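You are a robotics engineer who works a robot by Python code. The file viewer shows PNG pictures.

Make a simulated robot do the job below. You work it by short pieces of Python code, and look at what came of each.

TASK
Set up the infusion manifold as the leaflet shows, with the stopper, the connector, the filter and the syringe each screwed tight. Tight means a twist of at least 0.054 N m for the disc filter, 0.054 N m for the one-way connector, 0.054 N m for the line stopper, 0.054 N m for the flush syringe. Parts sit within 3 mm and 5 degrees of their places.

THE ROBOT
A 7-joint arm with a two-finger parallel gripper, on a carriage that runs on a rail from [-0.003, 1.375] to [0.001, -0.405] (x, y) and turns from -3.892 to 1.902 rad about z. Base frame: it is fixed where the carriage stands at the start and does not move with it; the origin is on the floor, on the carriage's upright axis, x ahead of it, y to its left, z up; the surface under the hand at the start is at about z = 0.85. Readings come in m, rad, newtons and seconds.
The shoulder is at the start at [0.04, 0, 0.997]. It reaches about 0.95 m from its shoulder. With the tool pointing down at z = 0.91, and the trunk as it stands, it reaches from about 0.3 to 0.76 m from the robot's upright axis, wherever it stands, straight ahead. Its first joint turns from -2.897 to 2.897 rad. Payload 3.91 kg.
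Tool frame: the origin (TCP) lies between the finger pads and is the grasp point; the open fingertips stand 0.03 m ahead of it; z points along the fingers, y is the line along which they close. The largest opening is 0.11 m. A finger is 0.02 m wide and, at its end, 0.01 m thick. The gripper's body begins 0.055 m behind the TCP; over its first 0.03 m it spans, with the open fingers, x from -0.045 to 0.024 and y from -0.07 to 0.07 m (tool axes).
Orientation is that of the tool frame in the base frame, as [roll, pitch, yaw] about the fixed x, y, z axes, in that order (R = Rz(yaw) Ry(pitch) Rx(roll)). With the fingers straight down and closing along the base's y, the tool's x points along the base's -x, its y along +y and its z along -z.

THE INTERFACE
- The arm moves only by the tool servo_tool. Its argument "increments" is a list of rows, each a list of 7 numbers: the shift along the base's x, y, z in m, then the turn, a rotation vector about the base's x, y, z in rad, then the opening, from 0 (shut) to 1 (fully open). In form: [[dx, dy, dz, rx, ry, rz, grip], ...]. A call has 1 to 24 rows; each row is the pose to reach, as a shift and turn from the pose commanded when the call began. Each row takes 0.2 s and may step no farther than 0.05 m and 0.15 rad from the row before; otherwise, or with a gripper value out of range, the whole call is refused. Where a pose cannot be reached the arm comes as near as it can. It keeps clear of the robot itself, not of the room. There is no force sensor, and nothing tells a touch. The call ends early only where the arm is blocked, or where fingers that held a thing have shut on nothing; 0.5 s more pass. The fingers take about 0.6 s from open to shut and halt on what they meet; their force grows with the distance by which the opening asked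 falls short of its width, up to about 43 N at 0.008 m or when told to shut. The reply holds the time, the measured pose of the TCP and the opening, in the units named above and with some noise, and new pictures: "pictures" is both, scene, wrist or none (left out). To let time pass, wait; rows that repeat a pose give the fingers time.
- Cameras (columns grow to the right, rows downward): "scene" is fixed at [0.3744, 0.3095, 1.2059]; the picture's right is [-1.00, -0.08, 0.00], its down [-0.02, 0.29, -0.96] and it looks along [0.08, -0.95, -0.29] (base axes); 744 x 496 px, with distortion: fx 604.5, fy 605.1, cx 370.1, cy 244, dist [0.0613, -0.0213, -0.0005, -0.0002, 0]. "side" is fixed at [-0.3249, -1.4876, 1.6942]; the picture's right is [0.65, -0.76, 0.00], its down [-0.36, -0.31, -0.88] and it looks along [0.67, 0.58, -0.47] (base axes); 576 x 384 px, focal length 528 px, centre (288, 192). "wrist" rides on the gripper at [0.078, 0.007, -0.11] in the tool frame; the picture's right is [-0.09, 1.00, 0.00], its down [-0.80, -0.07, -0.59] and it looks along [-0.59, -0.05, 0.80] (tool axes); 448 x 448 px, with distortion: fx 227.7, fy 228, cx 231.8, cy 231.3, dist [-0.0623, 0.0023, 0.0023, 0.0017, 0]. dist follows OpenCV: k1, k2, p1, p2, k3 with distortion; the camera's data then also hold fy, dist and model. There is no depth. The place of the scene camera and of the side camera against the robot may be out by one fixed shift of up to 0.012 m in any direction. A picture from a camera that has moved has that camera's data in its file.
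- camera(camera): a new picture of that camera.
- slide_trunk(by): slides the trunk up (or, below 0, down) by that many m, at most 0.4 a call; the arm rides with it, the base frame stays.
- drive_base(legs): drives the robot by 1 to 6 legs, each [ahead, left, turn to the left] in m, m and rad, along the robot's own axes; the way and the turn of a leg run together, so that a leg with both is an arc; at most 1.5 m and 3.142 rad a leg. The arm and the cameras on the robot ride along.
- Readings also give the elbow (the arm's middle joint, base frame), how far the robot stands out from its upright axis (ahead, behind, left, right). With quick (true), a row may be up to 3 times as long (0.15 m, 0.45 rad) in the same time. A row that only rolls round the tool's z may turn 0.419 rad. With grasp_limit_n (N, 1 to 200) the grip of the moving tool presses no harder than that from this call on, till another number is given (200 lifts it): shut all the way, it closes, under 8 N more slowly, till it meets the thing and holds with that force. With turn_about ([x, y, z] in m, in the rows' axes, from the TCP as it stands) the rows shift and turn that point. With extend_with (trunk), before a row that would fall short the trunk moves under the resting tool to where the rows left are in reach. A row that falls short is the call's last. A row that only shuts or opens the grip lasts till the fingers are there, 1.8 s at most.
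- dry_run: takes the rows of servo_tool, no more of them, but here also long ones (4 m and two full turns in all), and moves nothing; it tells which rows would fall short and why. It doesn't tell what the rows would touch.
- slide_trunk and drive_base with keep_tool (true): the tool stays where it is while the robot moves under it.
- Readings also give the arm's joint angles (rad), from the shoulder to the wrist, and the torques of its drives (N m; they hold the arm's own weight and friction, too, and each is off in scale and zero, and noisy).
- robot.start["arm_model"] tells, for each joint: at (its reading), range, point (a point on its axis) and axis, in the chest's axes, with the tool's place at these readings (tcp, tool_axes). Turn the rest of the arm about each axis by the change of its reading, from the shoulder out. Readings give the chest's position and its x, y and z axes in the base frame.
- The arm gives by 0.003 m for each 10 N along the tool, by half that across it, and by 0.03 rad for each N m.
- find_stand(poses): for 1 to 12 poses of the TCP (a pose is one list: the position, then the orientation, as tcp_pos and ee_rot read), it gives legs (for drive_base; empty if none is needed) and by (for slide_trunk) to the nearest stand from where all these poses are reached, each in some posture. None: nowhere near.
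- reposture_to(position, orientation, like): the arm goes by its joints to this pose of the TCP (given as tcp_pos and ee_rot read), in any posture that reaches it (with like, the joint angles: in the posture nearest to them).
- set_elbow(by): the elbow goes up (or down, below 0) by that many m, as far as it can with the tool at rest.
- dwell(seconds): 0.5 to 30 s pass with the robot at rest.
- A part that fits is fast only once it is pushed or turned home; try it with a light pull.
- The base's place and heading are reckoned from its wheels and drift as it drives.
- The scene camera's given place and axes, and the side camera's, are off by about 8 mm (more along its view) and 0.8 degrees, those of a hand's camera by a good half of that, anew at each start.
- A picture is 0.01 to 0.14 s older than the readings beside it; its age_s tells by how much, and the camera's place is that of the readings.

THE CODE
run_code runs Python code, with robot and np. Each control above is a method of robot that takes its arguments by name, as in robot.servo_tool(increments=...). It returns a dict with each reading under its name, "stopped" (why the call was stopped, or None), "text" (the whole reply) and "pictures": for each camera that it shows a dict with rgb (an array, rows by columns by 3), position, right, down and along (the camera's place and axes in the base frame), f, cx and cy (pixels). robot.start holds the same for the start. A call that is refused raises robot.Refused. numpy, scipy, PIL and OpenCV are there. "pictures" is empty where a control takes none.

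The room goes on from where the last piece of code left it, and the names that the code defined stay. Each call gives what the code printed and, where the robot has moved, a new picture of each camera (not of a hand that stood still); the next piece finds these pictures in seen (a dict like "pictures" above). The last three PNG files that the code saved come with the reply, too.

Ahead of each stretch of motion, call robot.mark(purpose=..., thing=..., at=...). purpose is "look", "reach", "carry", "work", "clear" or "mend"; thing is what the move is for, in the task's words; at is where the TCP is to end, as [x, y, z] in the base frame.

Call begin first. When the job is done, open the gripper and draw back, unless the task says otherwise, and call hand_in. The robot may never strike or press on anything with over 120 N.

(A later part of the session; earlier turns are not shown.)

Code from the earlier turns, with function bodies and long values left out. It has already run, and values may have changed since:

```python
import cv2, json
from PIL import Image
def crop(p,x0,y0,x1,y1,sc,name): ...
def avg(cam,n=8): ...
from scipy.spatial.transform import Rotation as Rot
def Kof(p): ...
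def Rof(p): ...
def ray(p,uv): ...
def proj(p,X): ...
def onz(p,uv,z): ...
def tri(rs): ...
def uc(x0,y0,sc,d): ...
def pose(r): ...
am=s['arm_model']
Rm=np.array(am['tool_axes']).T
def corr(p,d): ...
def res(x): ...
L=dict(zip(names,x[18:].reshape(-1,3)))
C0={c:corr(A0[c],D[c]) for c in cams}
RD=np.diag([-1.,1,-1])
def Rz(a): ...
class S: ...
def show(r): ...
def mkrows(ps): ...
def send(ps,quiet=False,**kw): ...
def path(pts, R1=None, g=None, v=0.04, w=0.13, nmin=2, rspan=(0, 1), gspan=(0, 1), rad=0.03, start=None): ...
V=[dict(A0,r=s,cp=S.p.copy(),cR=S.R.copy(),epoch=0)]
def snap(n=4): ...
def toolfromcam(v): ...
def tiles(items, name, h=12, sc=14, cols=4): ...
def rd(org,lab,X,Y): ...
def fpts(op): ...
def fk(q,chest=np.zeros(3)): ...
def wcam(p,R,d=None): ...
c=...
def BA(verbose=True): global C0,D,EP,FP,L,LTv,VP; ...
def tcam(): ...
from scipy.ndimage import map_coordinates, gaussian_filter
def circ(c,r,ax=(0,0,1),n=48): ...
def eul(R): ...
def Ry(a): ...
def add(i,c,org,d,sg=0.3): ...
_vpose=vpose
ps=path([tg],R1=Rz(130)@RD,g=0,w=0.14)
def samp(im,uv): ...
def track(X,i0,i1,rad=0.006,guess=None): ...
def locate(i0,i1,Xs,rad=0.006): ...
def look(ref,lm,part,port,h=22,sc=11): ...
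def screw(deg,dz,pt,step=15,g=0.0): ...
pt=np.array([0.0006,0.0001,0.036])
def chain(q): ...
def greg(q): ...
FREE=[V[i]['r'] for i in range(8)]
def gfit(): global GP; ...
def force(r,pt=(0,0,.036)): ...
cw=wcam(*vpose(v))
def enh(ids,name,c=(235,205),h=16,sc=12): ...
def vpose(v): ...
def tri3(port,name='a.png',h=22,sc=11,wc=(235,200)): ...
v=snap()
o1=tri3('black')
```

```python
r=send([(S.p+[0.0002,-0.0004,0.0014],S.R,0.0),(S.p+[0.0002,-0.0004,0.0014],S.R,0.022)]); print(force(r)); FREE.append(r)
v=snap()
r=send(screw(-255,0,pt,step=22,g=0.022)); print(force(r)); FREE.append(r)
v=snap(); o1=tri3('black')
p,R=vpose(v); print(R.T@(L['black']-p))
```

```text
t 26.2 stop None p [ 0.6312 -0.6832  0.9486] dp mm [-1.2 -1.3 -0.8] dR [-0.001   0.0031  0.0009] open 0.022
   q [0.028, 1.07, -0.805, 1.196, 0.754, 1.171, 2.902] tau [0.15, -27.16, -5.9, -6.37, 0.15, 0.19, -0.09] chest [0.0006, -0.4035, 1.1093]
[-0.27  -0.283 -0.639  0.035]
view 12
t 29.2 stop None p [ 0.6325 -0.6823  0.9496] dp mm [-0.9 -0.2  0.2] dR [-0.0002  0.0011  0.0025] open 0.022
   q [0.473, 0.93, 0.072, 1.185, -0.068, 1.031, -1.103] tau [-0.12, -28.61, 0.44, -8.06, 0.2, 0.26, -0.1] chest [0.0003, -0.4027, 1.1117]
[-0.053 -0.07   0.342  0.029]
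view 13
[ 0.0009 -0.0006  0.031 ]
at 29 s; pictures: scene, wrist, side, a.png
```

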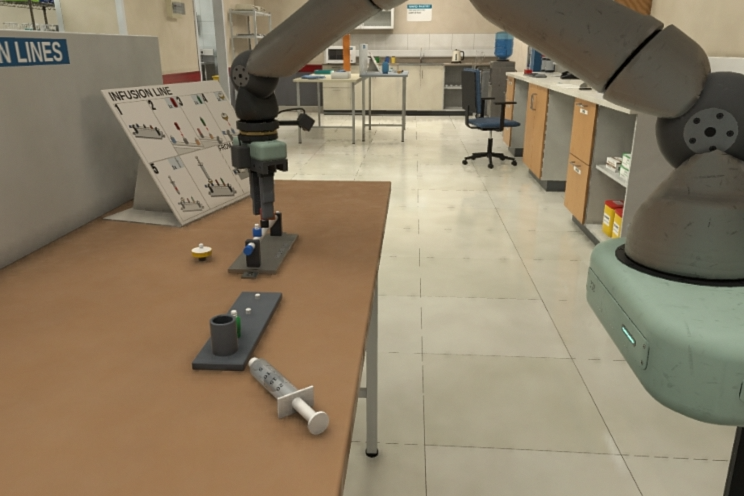

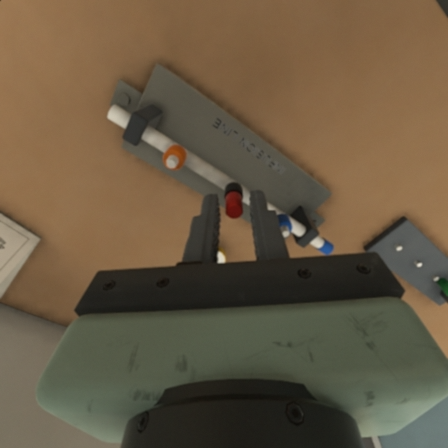

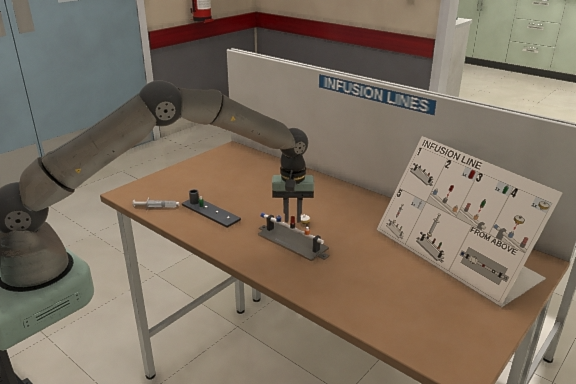

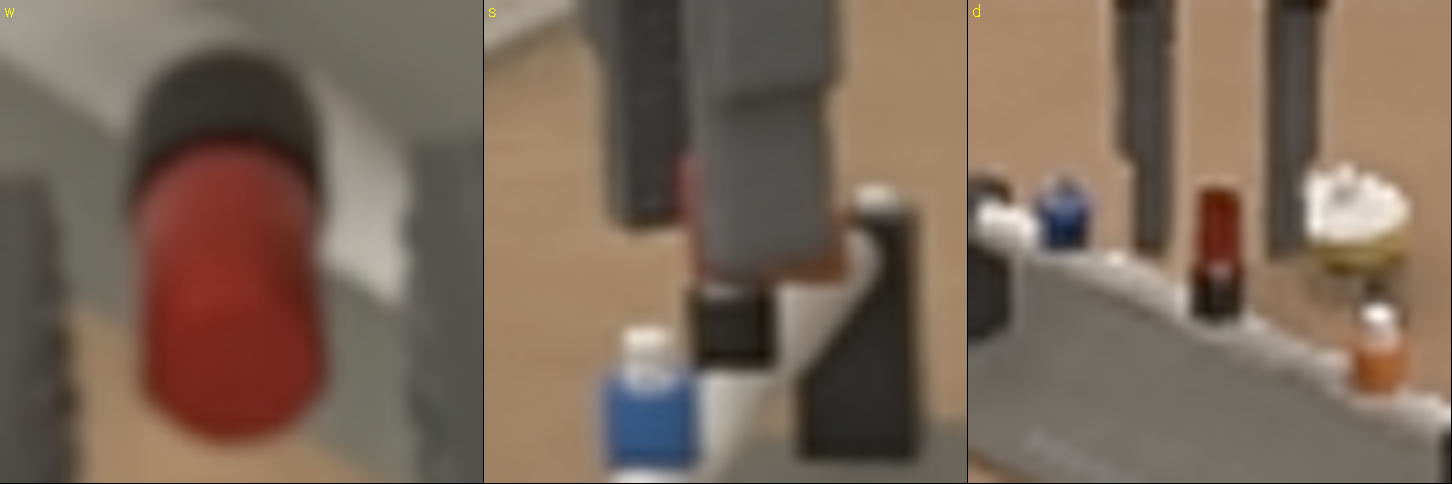

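```python
gfit()
r=send([(S.p,S.R,0.0)]); print(force(r))
pt=np.array([0.0008,-0.0002,0.036])
for k in range(8):
    r=send(screw(30,-0.00025,pt),quiet=True); f=force(r); print(345+30*(k+1),'F,T',f,r['tcp_pos'],r['opening'],r.get("joints allow a turn about the tool's z of"))
    if f[3]>0.055 or r['stopped']: break
v=snap(); o1=tri3('black')
```

```text
[ 3.663   1.8461  0.4674  0.0404  0.247  -1.357   0.2187 -0.6339  0.2096  0.2548 -0.1211] [0.2578 0.3326 0.1281 0.2295 0.0368 0.0561 0.0258]
t 30.4 stop None p [ 0.6326 -0.6827  0.9497] dp mm [-0.8 -0.6  0.3] dR [0.0012 0.001  0.0015] open 0.0122
   q [0.473, 0.93, 0.072, 1.185, -0.068, 1.031, -1.103] tau [0.06, -27.94, 0.75, -7.95, 0.19, 0.4, -0.1] chest [0.0003, -0.4028, 1.1117]
[-0.42   0.286 -0.218  0.018]
375 F,T [-0.28   0.546 -0.413  0.024] [0.6329, -0.6828, 0.9499] 0.0121 [4.014, -2.793]
405 F,T [-0.715  2.414 -0.153  0.01 ] [0.6331, -0.6847, 0.9497] 0.0121 [3.491, -3.316]
435 F,T [ 1.111  2.466 -0.308  0.028] [0.6328, -0.6852, 0.9494] 0.0121 [3.142, -3.84]
465 F,T [0.651 0.763 0.704 0.019] [0.6305, -0.6843, 0.9488] 0.0122 [2.618, -4.363]
495 F,T [ 3.13   0.514 -0.448  0.039] [0.632, -0.6855, 0.9482] 0.0122 [2.094, -4.887]
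525 F,T [ 5.199  0.012 -1.112  0.004] [0.6316, -0.685, 0.948] 0.0122 [1.571, -5.411]
555 F,T [ 0.755 -1.33   0.114  0.013] [0.6313, -0.6833, 0.9483] 0.0123 [1.047, -5.934]
585 F,T [-0.461  0.425 -0.336  0.036] [0.6308, -0.6833, 0.9484] 0.0125 [0.524, -6.283]
view 14
at 37 s; pictures: scene, wrist, side, a.png
```

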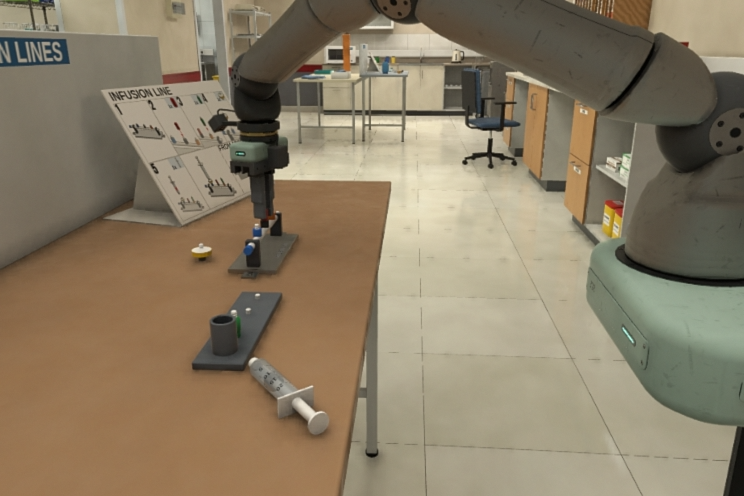

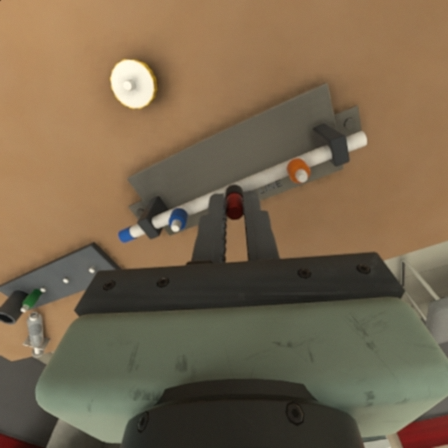

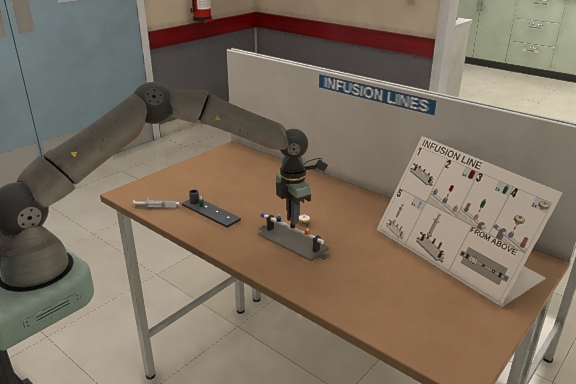

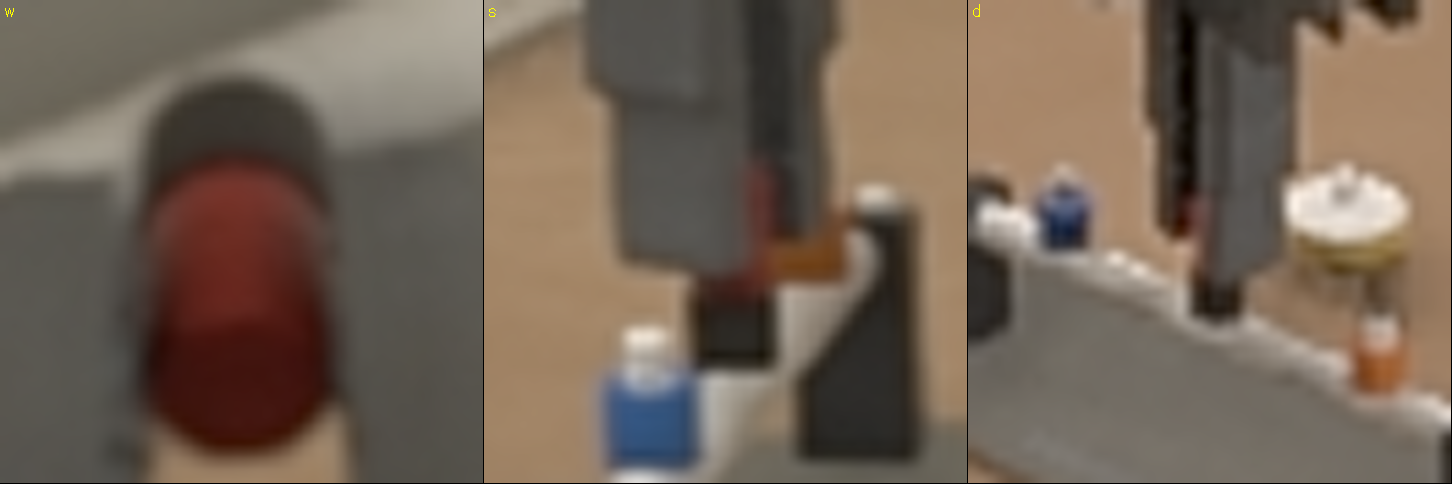

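```python
r=send(screw(28,-0.0002,pt,step=10)); f=force(r); print('F,T',f,r.get("joints allow a turn about the tool's z of"))
v=snap(8)
o1=tiles([(V[i]['scene']['rgb'],proj(C0['scene'],L['black']),str(i),proj(C0['scene'],L['black']+np.array([[0,0.006,-z*1e-3] for z in (0,4,8,12)]))) for i in (0,8,9,10,11,12,14,15)],'a.png',h=12,sc=14)
o1=tiles([(V[i]['wrist']['rgb'],(235,200),str(i),[]) for i in (7,8,9,10,11,13,14,15)],'b.png',h=21,sc=8)
```

```text
t 38.1 stop None p [ 0.6316 -0.6835  0.9491] dp mm [-0.6 -1.2  1.9] dR [ 0.001  -0.0026  0.0078] open 0.0124
   q [-0.075, 1.21, -1.101, 1.194, 1.045, 1.302, 3.005] tau [-0.41, -25.44, -7.03, -4.73, 0.27, 0.26, -0.06] chest [0.0001, -0.4028, 1.112]
F,T [ 0.169  0.334 -3.021  0.054] [0.0, -6.283]
view 15
at 38 s; pictures: scene, wrist, side, a.png, b.png
```

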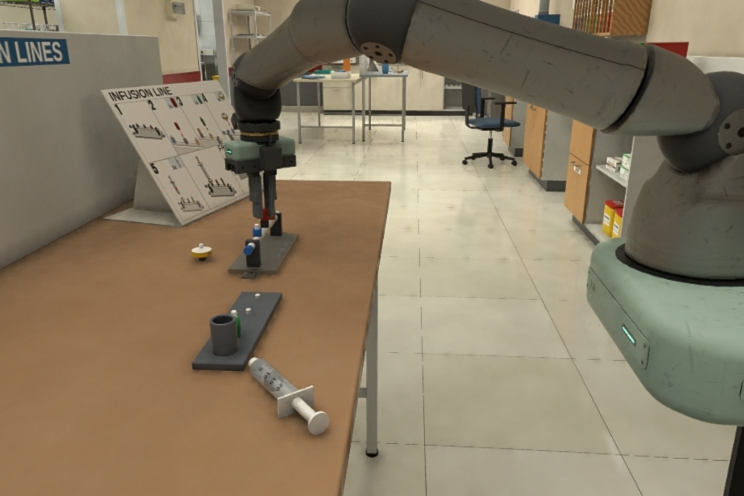

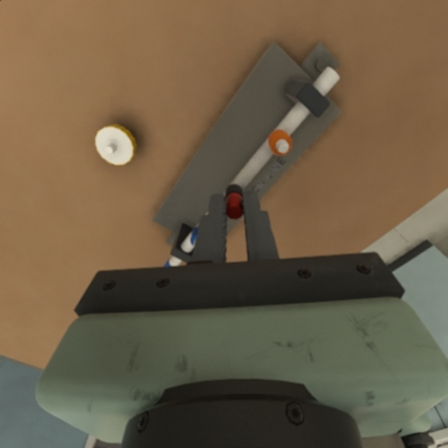

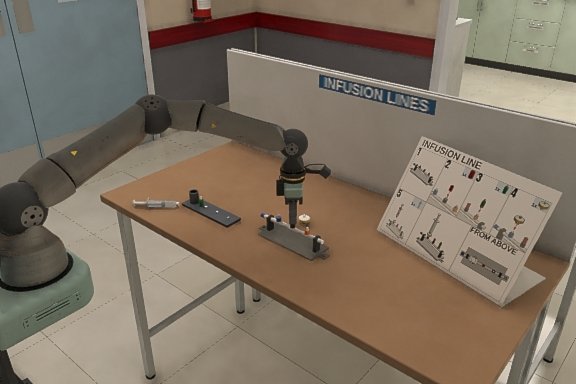

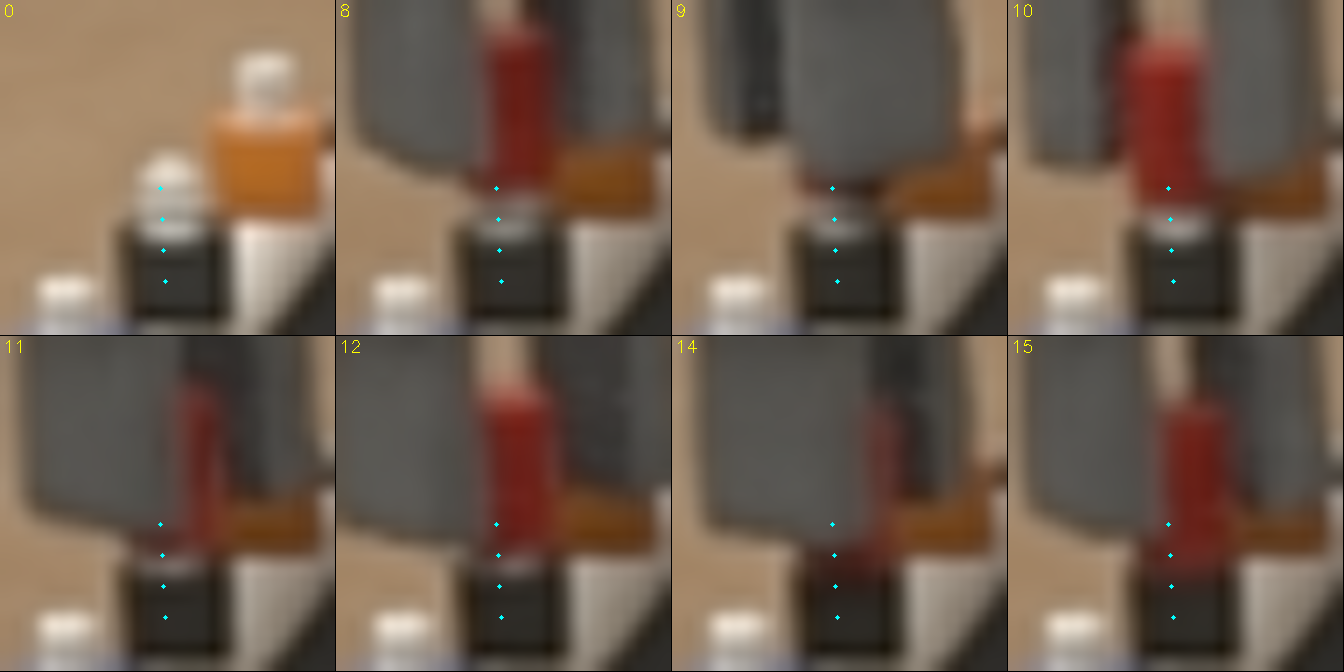

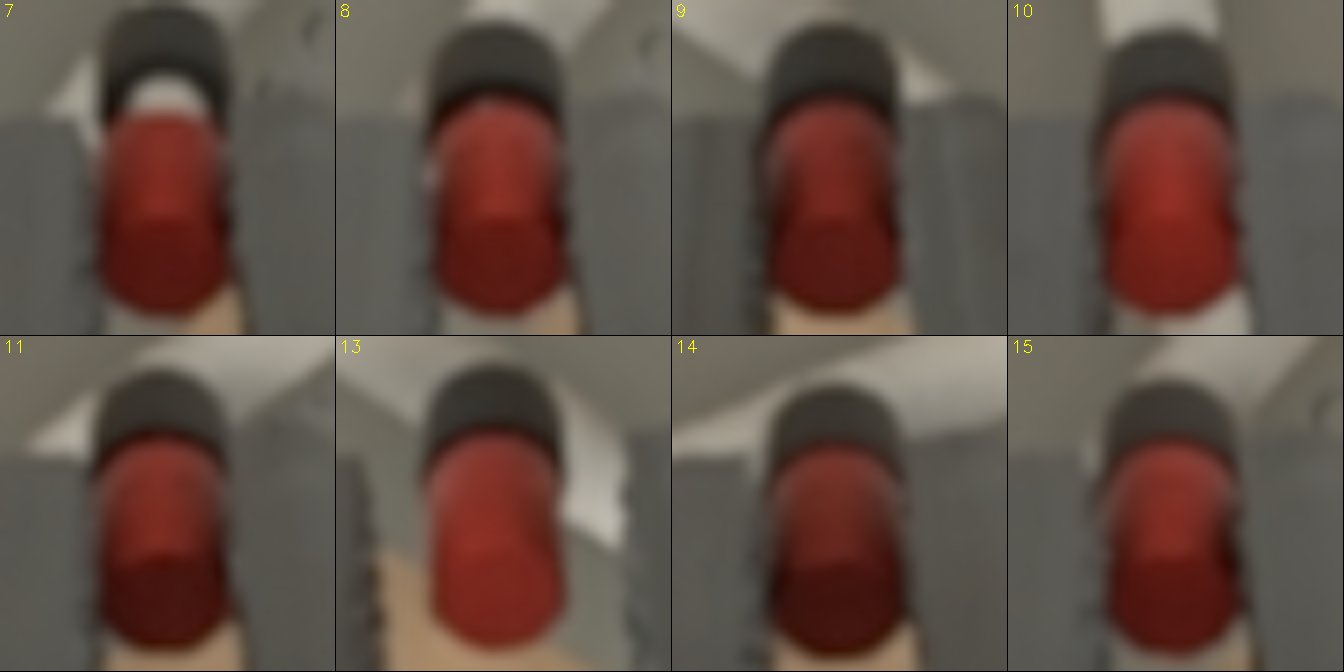

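```python
r=send([(S.p,S.R,0.022)]+screw(-110,[-0.0002,-0.0004,0],pt,step=22,g=0.022)); print(force(r)); FREE.append(r)
v=snap()
r=send([(S.p,S.R,0.0)],grasp_limit_n=16); print(force(r))
for k in range(4):
    r=send(screw(10,-0.00005,pt,step=5),quiet=True); f=force(r); print(10*(k+1),'F,T',f,r['tcp_pos'],r['opening'],r.get("joints allow a turn about the tool's z of"))
    if f[3]>0.1 or r['stopped']: break
v=snap(); o1=tri3('black')
```

```text
t 40.0 stop None p [ 0.6302 -0.6847  0.948 ] dp mm [-2.3 -0.8  0.8] dR [-0.0021 -0.0018  0.0079] open 0.0222
   q [0.021, 1.084, -0.827, 1.194, 0.782, 1.175, 1.189] tau [0.85, -27.31, -6.02, -6.6, 0.16, 0.32, -0.08] chest [0.0007, -0.4019, 1.1114]
[-0.349 -0.227 -0.347  0.04 ]
view 16
t 41.1 stop None p [ 0.63   -0.685   0.9483] dp mm [-2.5 -1.1  1.1] dR [-0.0025 -0.0005  0.0019] open 0.0119
   q [0.021, 1.084, -0.829, 1.194, 0.782, 1.175, 1.194] tau [-0.18, -27.99, -5.96, -6.21, 0.25, 0.15, -0.13] chest [0.0008, -0.402, 1.1114]
[ 0.345 -0.018  0.079 -0.013]
10 F,T [ 2.813 -0.649 -0.755  0.036] [0.6297, -0.6849, 0.9482] 0.012 [1.745, -5.236]
20 F,T [ 2.35  -0.951 -0.258  0.069] [0.6299, -0.6847, 0.9482] 0.012 [1.571, -5.411]
30 F,T [ 1.687 -2.309 -3.094  0.058] [0.6299, -0.6842, 0.9481] 0.0119 [1.396, -5.585]
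40 F,T [ 3.546 -2.603 -3.191  0.095] [0.6302, -0.6848, 0.9486] 0.0119 [1.222, -5.76]
view 17
at 44 s; pictures: scene, wrist, side, a.png
```

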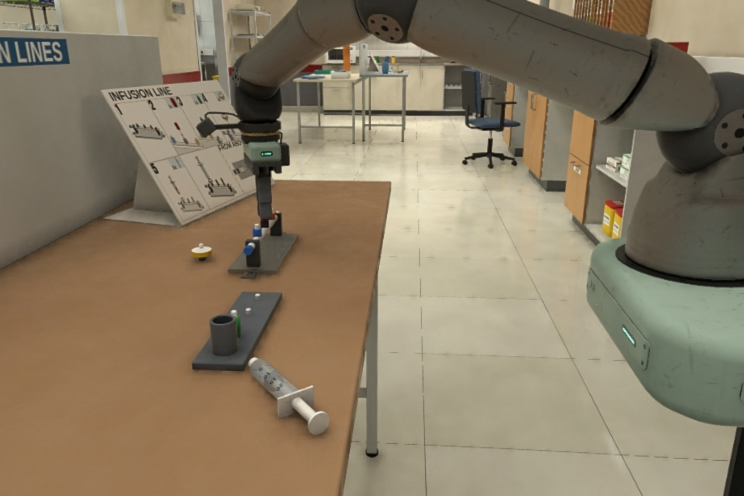

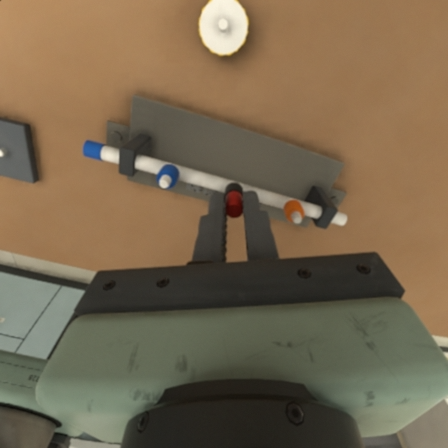

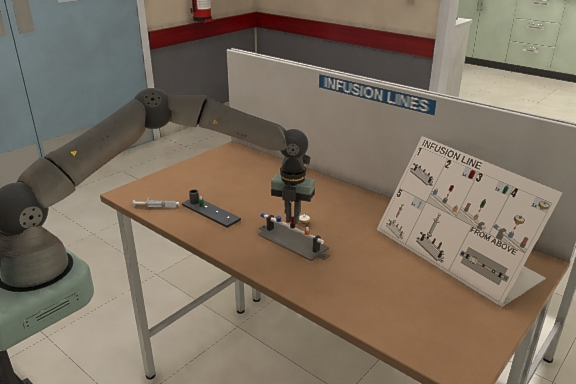

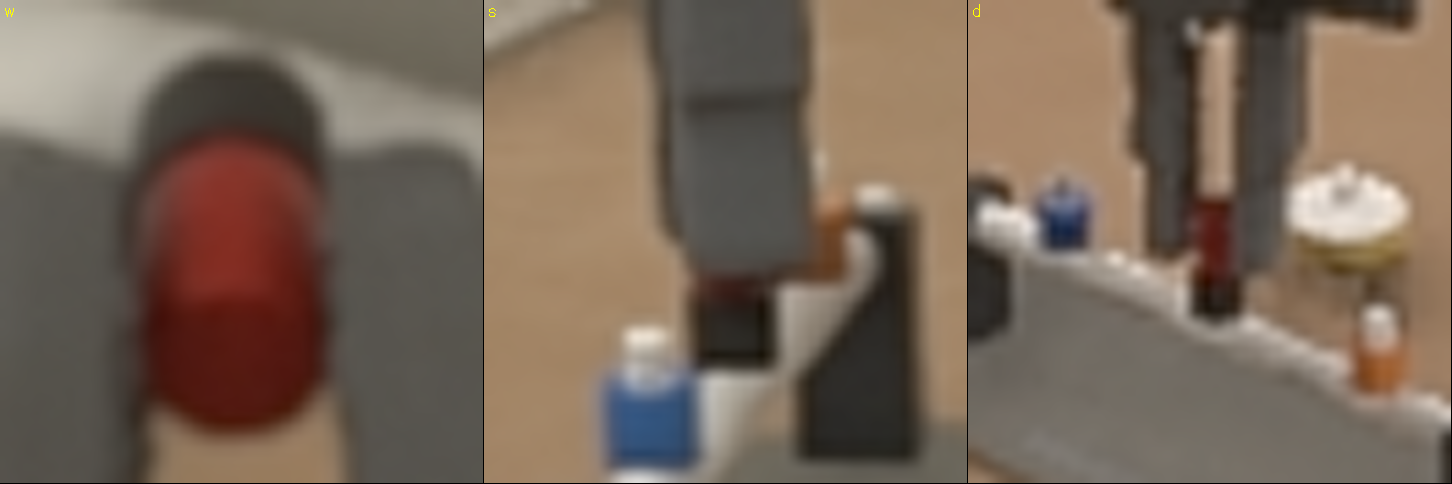

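```python
def meas(n=5):
    fs=[]
    for i in range(n):
        r=robot.dwell(seconds=0.5); S.last=r; fs.append(force(r))
    fs=np.array(fs); print('T',fs[:,3],'mean',fs.mean(0),'open',r['opening']); return fs.mean(0)
meas(6)
```

```text
T [0.057 0.036 0.016 0.035 0.025 0.026] mean [ 3.7267 -2.4558 -3.1188  0.0325] open 0.0118
at 47 s; pictures: scene, wrist, side
```

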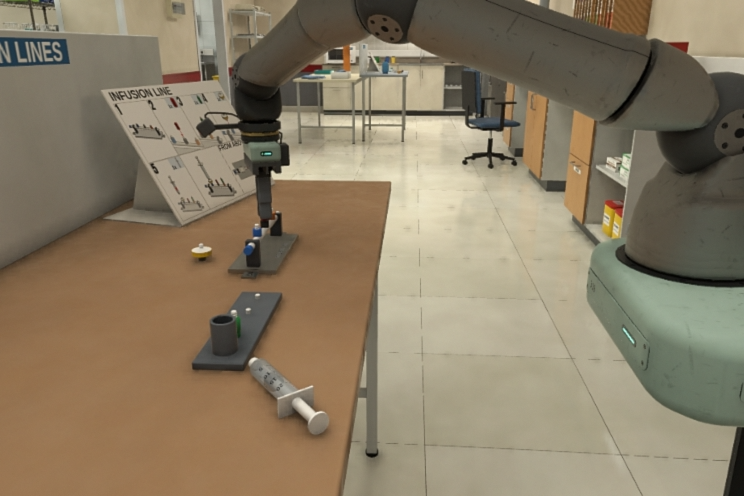

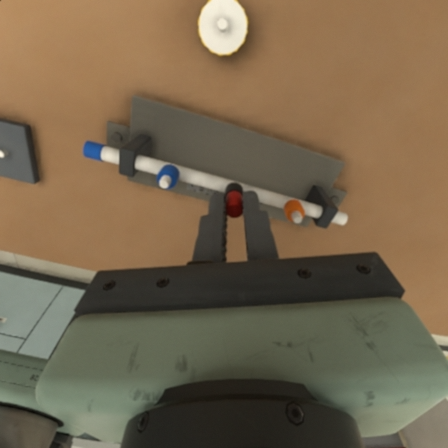

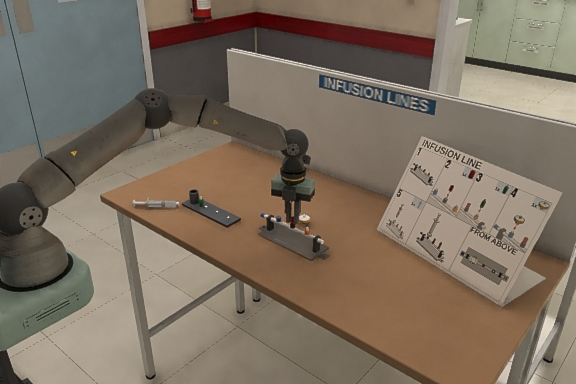

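```python
for k in range(5):
    r=send(screw(10,[-0.0002,0.00015,0] if k<2 else 0,pt,step=5),quiet=True); f=force(r); print(40+10*(k+1),'F,T',f,r['tcp_pos'],r['opening'],r['joint torques'][6],r.get("joints allow a turn about the tool's z of"))
    v=snap(6)
    if f[3]>0.12 or r['stopped']: break
o1=tri3('black'); enh(list(range(17,len(V))),'b.png',sc=7)
```

```text
50 F,T [ 2.206 -3.03  -2.147  0.094] [0.6307, -0.6843, 0.9485] 0.012 -0.02 [1.047, -5.934]
view 18
60 F,T [ 0.627 -2.63  -2.91   0.069] [0.6296, -0.6837, 0.9485] 0.012 -0.05 [0.873, -6.109]
view 19
70 F,T [ 1.144 -3.083 -0.758  0.079] [0.6294, -0.6834, 0.9484] 0.0119 -0.04 [0.698, -6.283]
view 20
80 F,T [ 0.794 -2.798 -1.009  0.073] [0.6296, -0.6833, 0.9483] 0.0119 -0.05 [0.524, -6.283]
view 21
90 F,T [-0.133 -2.723 -1.376  0.026] [0.6301, -0.6834, 0.9483] 0.012 -0.1 [0.349, -6.283]
view 22
at 51 s; pictures: scene, wrist, side, a.png, b.png
```

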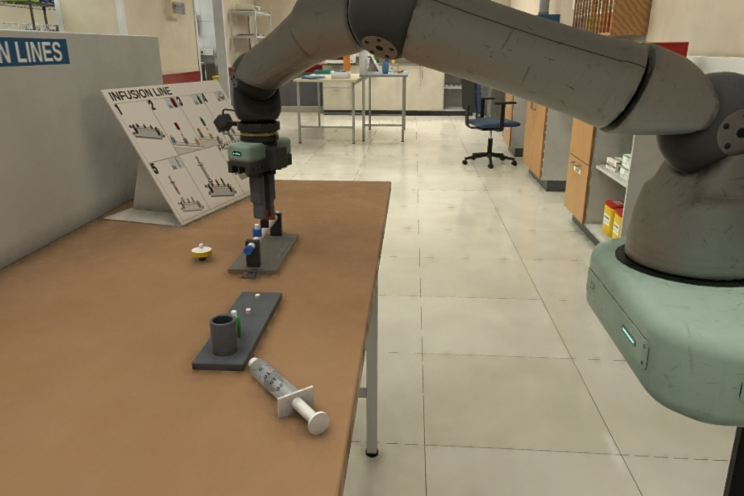

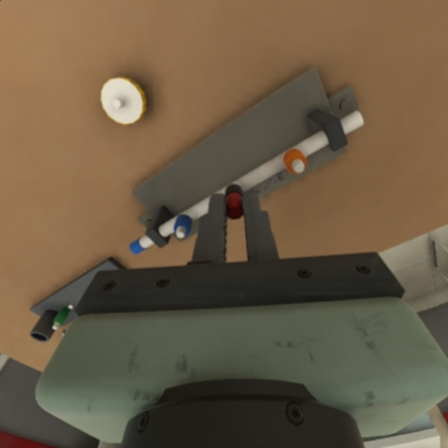

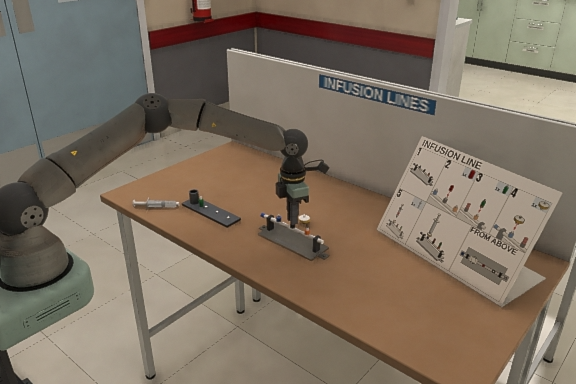

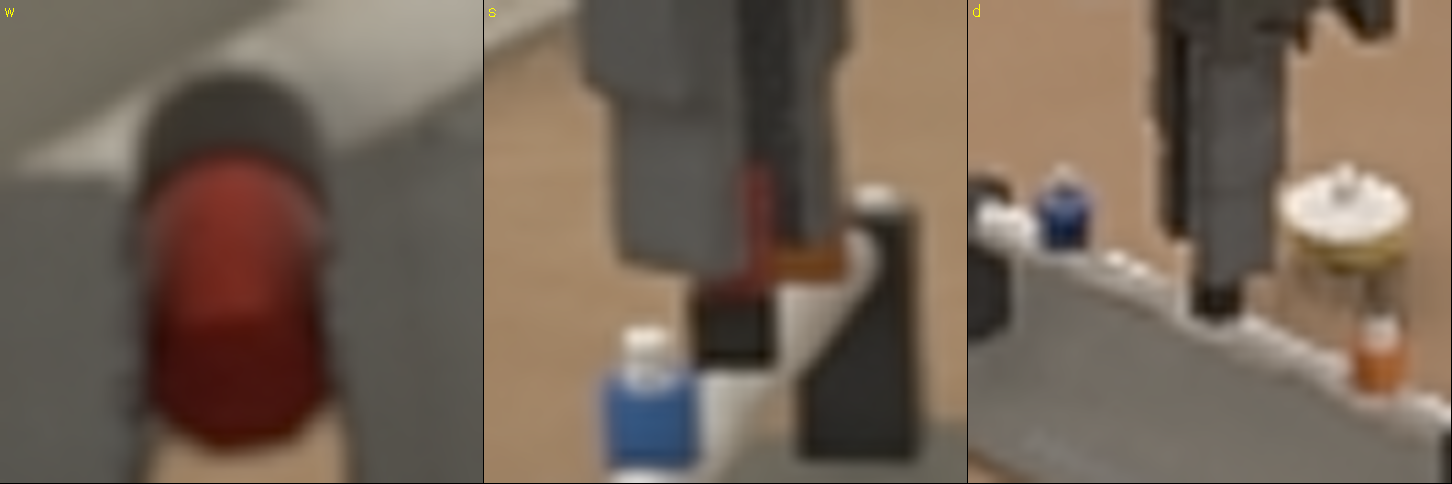

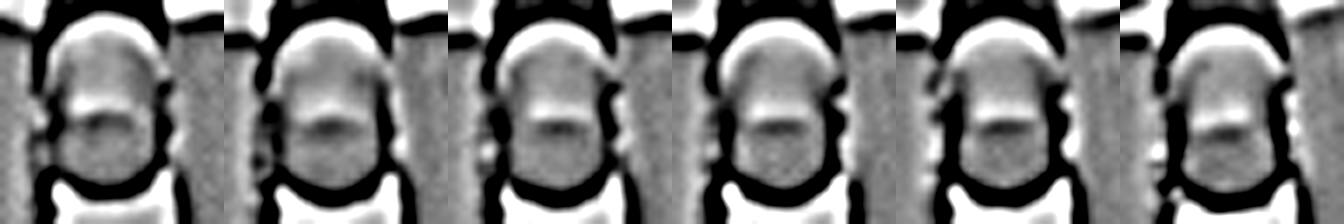

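```python
for k in range(3):
    r=send(screw(6,[0,0.0001,0],pt,step=3),quiet=True,grasp_limit_n=22); f=force(r); print('F,T',f,r['tcp_pos'],r['opening'],r['joint torques'][6],r.get("joints allow a turn about the tool's z of"))
    if f[3]>0.12 or r['stopped']: break
v=snap(); o1=tri3('black'); print(r['joint angles'], Rot.from_matrix(S.R@RD.T).as_rotvec(degrees=True))
```

```text
F,T [-2.113  0.148 -0.391  0.048] [0.6311, -0.6835, 0.9474] 0.0119 -0.08 [0.175, -6.283]
F,T [-0.636 -0.689  0.216  0.046] [0.6309, -0.6831, 0.9474] 0.0118 -0.08 [0.175, -6.283]
F,T [ 0.136 -0.854 -0.003  0.052] [0.6305, -0.6826, 0.949] 0.0118 -0.07 [0.0, -6.283]
view 23
[-0.073, 1.206, -1.094, 1.192, 1.033, 1.304, 2.976] [  0.   0. 134.]
at 53 s; pictures: scene, wrist, side, a.png
```

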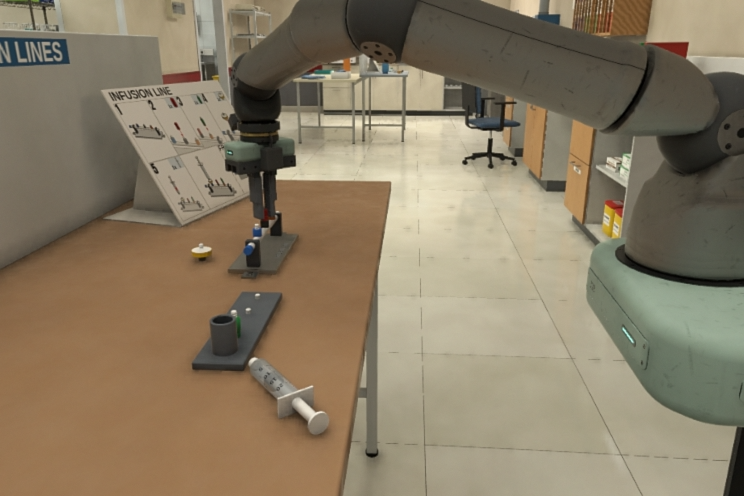

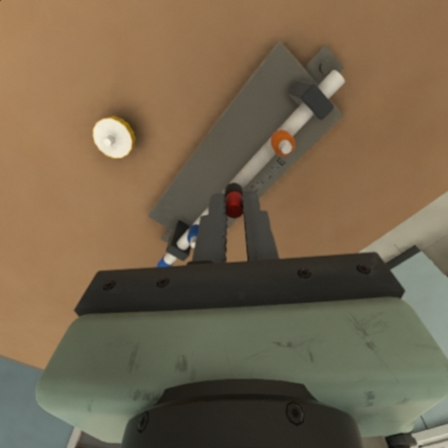

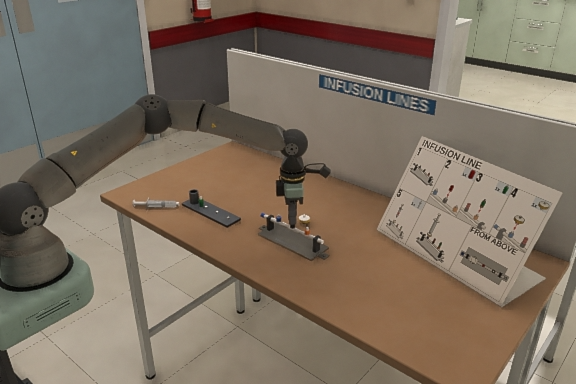

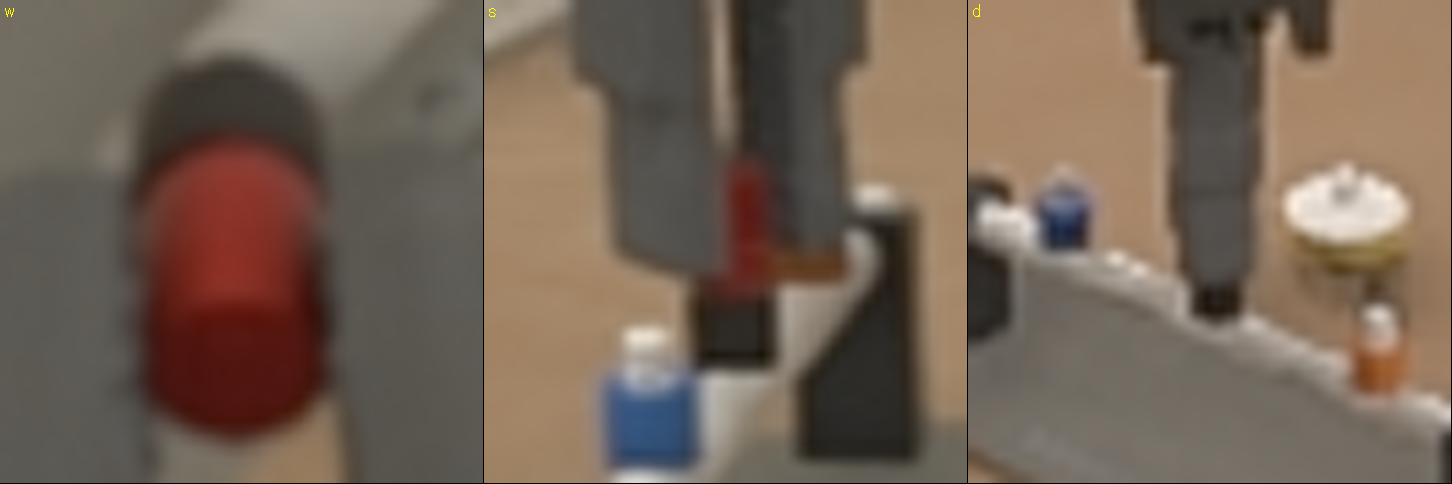

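```python
def ypath(pts,dyaw,g,v=0.04,w=0.33,rspan=(0,1),gspan=(0,1),rad=0.03):
    k=0.1; ps=path(pts,R1=Rz(dyaw*k)@S.R,g=g,v=v,w=w*k,rspan=rspan,gspan=gspan,rad=rad)
    return [(p,Rz(Rot.from_matrix(R@S.R.T).as_rotvec(degrees=True)[2]/k)@S.R,gg) for p,R,gg in ps]
r=send([(S.p+[0,0,0.0014],S.R,0.0)]); f=force(r); print('pull',f)
assert f[2]>2
robot.mark(purpose='clear',thing='line stopper',at=list(map(float,S.p+[0,0,0.04])))
r=send([(S.p,S.R,0.028)],quiet=True); FREE.append(r)
BA(False)
c=L['conn']; robot.mark(purpose='reach',thing='one-way connector',at=[float(c[0]),float(c[1]),0.896])
ps=ypath([[S.p[0],S.p[1],1.005],[c[0],c[1],1.005],[c[0],c[1],0.955]],316,0.034,rspan=(0.04,0.95),rad=0.035)
print(len(ps),robot.dry_run(increments=mkrows(ps))['text'])
r=send(ps); FREE.append(r)
v=snap(); cw=wcam(*vpose(v))
o1=tiles([(v['wrist']['rgb'],proj(cw,L[k]),k) for k in ['conn','peg1','peg2','peg3','tA','tB','mB']]+[(v['scene']['rgb'],proj(C0['scene'],L['black']),'s',[])],'a.png',h=14,sc=12)
```

```text
t 52.9 stop None p [ 0.6305 -0.6826  0.949 ] dp mm [-1.1 -0.5  0.6] dR [0.0018 0.0068 0.0069] open 0.0118
   q [-0.073, 1.206, -1.094, 1.19, 1.033, 1.306, 2.978] tau [1.76, -28.87, -9.04, -5.54, -0.05, -0.32, -0.04] chest [0.0009, -0.4019, 1.1118]
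pull [ 0.496 -2.343  1.847  0.075]
Traceback (most recent call last):
  File "code31", line 6, in <module>
    assert f[2]>2
           ^^^^^^
AssertionError
at 53 s; pictures: scene, wrist, side
```

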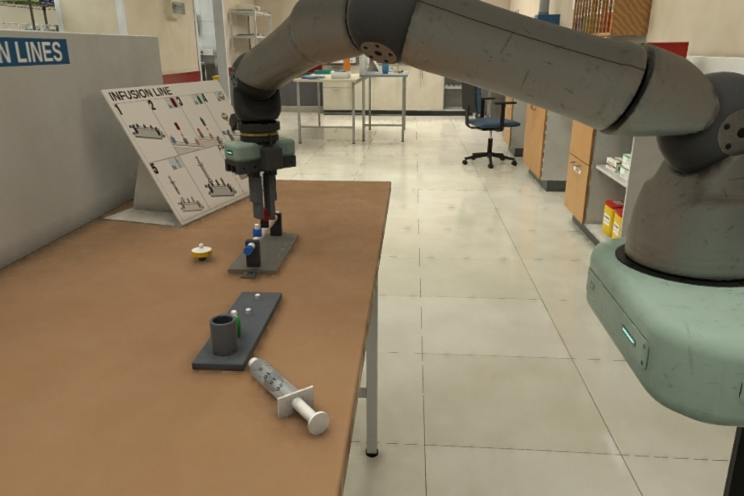

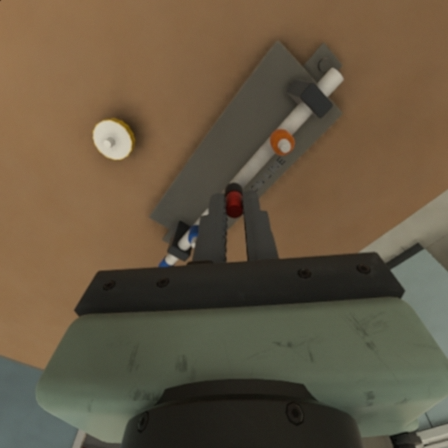

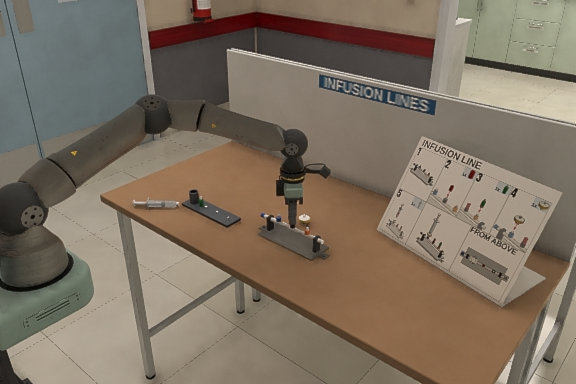

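```python
robot.mark(purpose='clear',thing='line stopper',at=list(map(float,S.p+[0,0,0.04])))
r=send([(S.p,S.R,0.028)],quiet=True); FREE.append(r); print(force(r))
BA(False)
c=L['conn']; robot.mark(purpose='reach',thing='one-way connector',at=[float(c[0]),float(c[1]),0.896])
ps=ypath([[S.p[0],S.p[1],1.005],[c[0],c[1],1.005],[c[0],c[1],0.955]],316,0.034,rspan=(0.04,0.95),rad=0.035)
print(len(ps),robot.dry_run(increments=mkrows(ps))['text'])
r=send(ps); FREE.append(r)
v=snap(); cw=wcam(*vpose(v))
o1=tiles([(v['wrist']['rgb'],proj(cw,L[k]),k) for k in ['conn','peg1','peg2','peg3','tA','tB','tC']]+[(v['scene']['rgb'],proj(C0['scene'],L['black']),'s',[])],'a.png',h=14,sc=12)
```

```text
[-0.486  0.157 -0.785  0.028]
cost 55.59052699280934 HE [-0.0015  0.003  -0.0097  0.0059  0.0059  0.0024] sd [0.0003 0.0004 0.0006 0.0018 0.0017 0.0019] ep [ 0.002   0.0002  0.0002 -0.0024] fp [-0.0001 -0.0007  0.0006]
black [ 0.6325 -0.6829  0.9183] [0.27 0.28 0.6 ]
blue [ 0.6323 -0.6309  0.9183] [0.35 0.41 0.61]
conn [ 0.5894 -0.3453  0.8928] [1.04 0.98 0.77]
cup [ 0.5909 -0.3092  0.8989] [1.15 1.04 0.76]
filt [ 0.7335 -0.6429  0.8779] [0.55 0.66 1.12]
orange [ 0.6327 -0.7349  0.9182] [0.29 0.27 0.62]
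stop [ 0.4891 -0.3517  0.8677] [1.08 1.12 0.72]
sb [0.0005 0.0003 0.0362]
20 would fall short: row 12, 13, 14, 15, 16, 17, 18, 19, 20 (row 12: joint 7 at its end (1 is at the shoulder); short by 0.011 m and 2.845 rad; another posture of the arm reaches the last pose; with extend_with the robot looks for a place from which the rows are in reach)
Traceback (most recent call last):
  File "code32", line 8, in <module>
    r=send(ps); FREE.append(r)
  File "code6", line 15, in send
    r=robot.servo_tool(increments=mkrows(ch),**kw)
Refused: row 2 steps farther than a row can; nothing moved
at 54 s; pictures: scene, wrist, side
```

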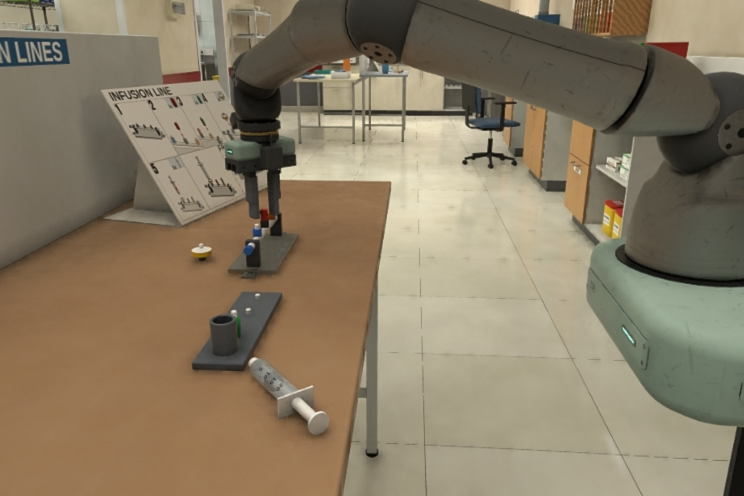

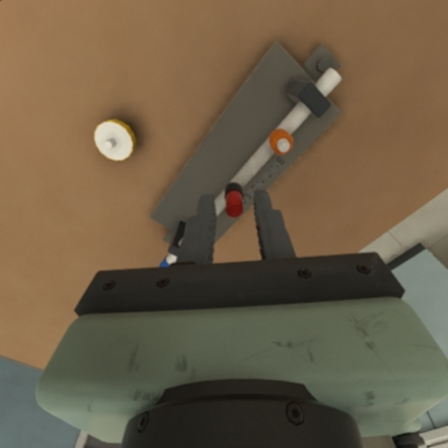

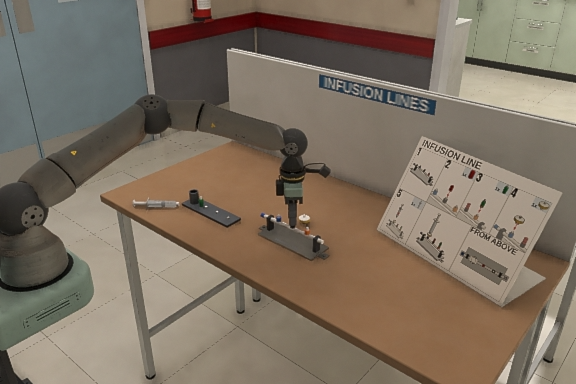

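```python
def mkrows(ps):
    rows=[];prev=np.zeros(3)
    for p,R,g in ps:
        rv=Rot.from_matrix(R@S.R.T).as_rotvec(); n=np.linalg.norm(rv)
        if n>1e-6: rv=min([rv+rv/n*2*np.pi*k for k in (-1,0,1)],key=lambda a:np.linalg.norm(a-prev))
        prev=rv; rows.append([*map(float,p-S.p),*map(float,rv),float(np.clip(g/0.11,0,1))])
    return rows
ps=ypath([[S.p[0],S.p[1],1.005],[c[0],c[1],1.005],[c[0],c[1],0.955]],316,0.034,w=0.29,rspan=(0.04,0.95),rad=0.035)
d=robot.dry_run(increments=mkrows(ps))['text']; print(len(ps),d); assert 'every row' in d
r=send(ps,quick=True); FREE.append(r)
v=snap(); cw=wcam(*vpose(v))
o1=tiles([(v['wrist']['rgb'],proj(cw,L[k]),k) for k in ['conn','peg1','peg2','peg3','tA','tB','tC']]+[(v['scene']['rgb'],proj(C0['scene'],L['black']),'s',[])],'a.png',h=14,sc=12)
```

```text
22 every row is in reach
t 58.6 stop None p [ 0.5883 -0.346   0.9545] dp mm [-1.1 -0.7 -0.5] dR [-0.001   0.0036 -0.0002] open 0.0337
   q [-0.178, 0.675, -0.093, 1.67, 0.079, 0.805, -1.525] tau [0.33, -23.05, -0.32, -6.94, 0.22, 0.19, -0.08] chest [0.0011, -0.4041, 1.1109]
view 24
at 59 s; pictures: scene, wrist, side, a.png
```

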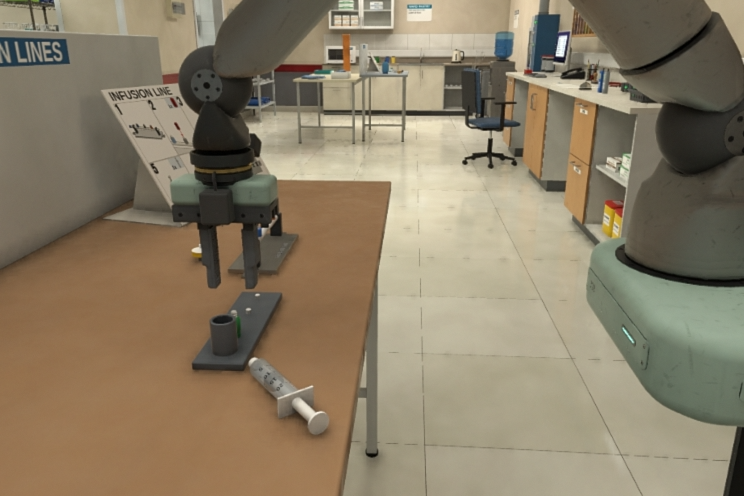

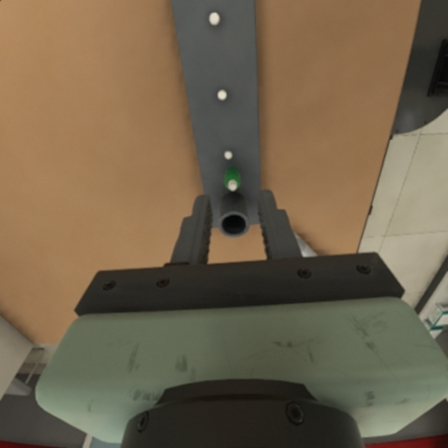

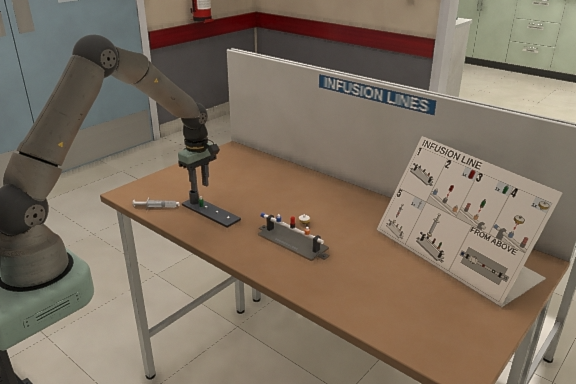

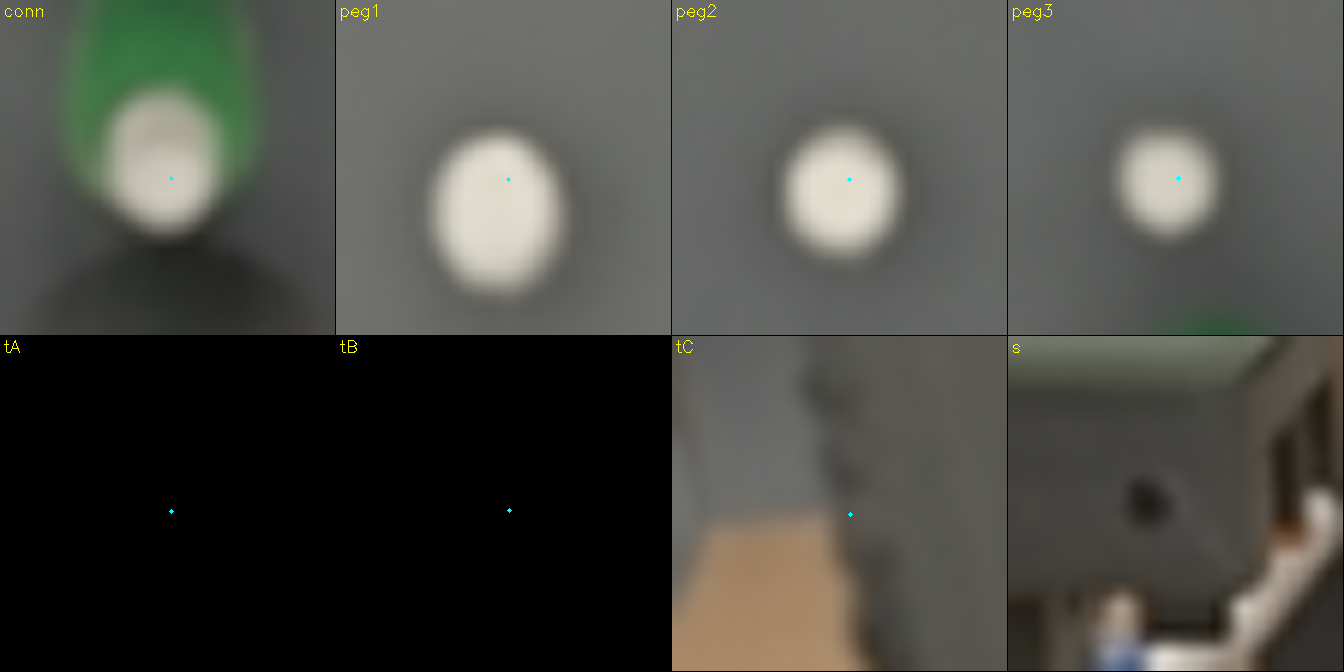

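```python
add(24,'wrist',o1,dict(conn=(165,191),peg1=(497,213),peg2=(842,193),peg3=(1168,184)),0.3)
BA(False); gfit()
p,R=VP[24]; print('tool',p,'vs cmd',p-S.p)
for k in ('tA','peg1','peg2','peg3','mA','mB','mC'): print(k,L[k])
ax=L['conn']-np.outer(np.arange(0,0.041,0.005),[0,0,1])
o1=tiles([(V[24][c]['rgb'],proj(q,L['conn']-[0,0,.017]),c,proj(q,ax)) for c,q in (('scene',C0['scene']),('side',C0['side']),('wrist',wcam(p,R)))]+[(V[i]['wrist']['rgb'],proj(wcam(*vpose(V[i])),L['conn']-[0,0,.017]),str(i),proj(wcam(*(VP.get(i) or vpose(V[i]))),ax)) for i in (1,9,14)],'a.png',h=18,sc=12,cols=3)
```

```text
cost 59.543487800530905 HE [-0.0014  0.0031 -0.0101  0.0062  0.0051  0.0034] sd [0.0003 0.0004 0.0005 0.0018 0.0015 0.0015] ep [ 0.0028  0.0013 -0.0001 -0.0028] fp [-0.0001 -0.0008  0.0007]
black [ 0.6325 -0.6828  0.918 ] [0.26 0.26 0.59]
blue [ 0.6325 -0.6307  0.918 ] [0.3  0.33 0.59]
conn [ 0.5899 -0.3444  0.8928] [0.4  0.46 0.67]
cup [ 0.5916 -0.3084  0.8988] [0.52 0.53 0.74]
filt [ 0.7339 -0.6428  0.8776] [0.49 0.61 1.1 ]
orange [ 0.6327 -0.735   0.918 ] [0.29 0.26 0.6 ]
stop [ 0.4897 -0.3508  0.8675] [0.53 0.62 0.71]
sb [0.0004 0.0003 0.0363]
[ 3.6304  1.8244  0.4908  0.0056  0.33   -1.5255  0.2274 -0.7314  0.1883  0.2687 -0.1123] [0.2909 0.3535 0.1328 0.2204 0.0356 0.0696 0.0278]
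tool [ 0.5887 -0.3461  0.9551] vs cmd [-0.0007 -0.0008  0.0001]
tA [ 0.621  -0.4872  0.8579]
peg1 [ 0.5922 -0.4633  0.8643]
peg2 [ 0.5922 -0.4136  0.8643]
peg3 [ 0.5919 -0.3638  0.8644]
mA [ 0.5927 -0.783   0.8552]
mB [ 0.5931 -0.5831  0.8552]
mC [ 0.6714 -0.5834  0.8553]
at 59 s; pictures: a.png
```

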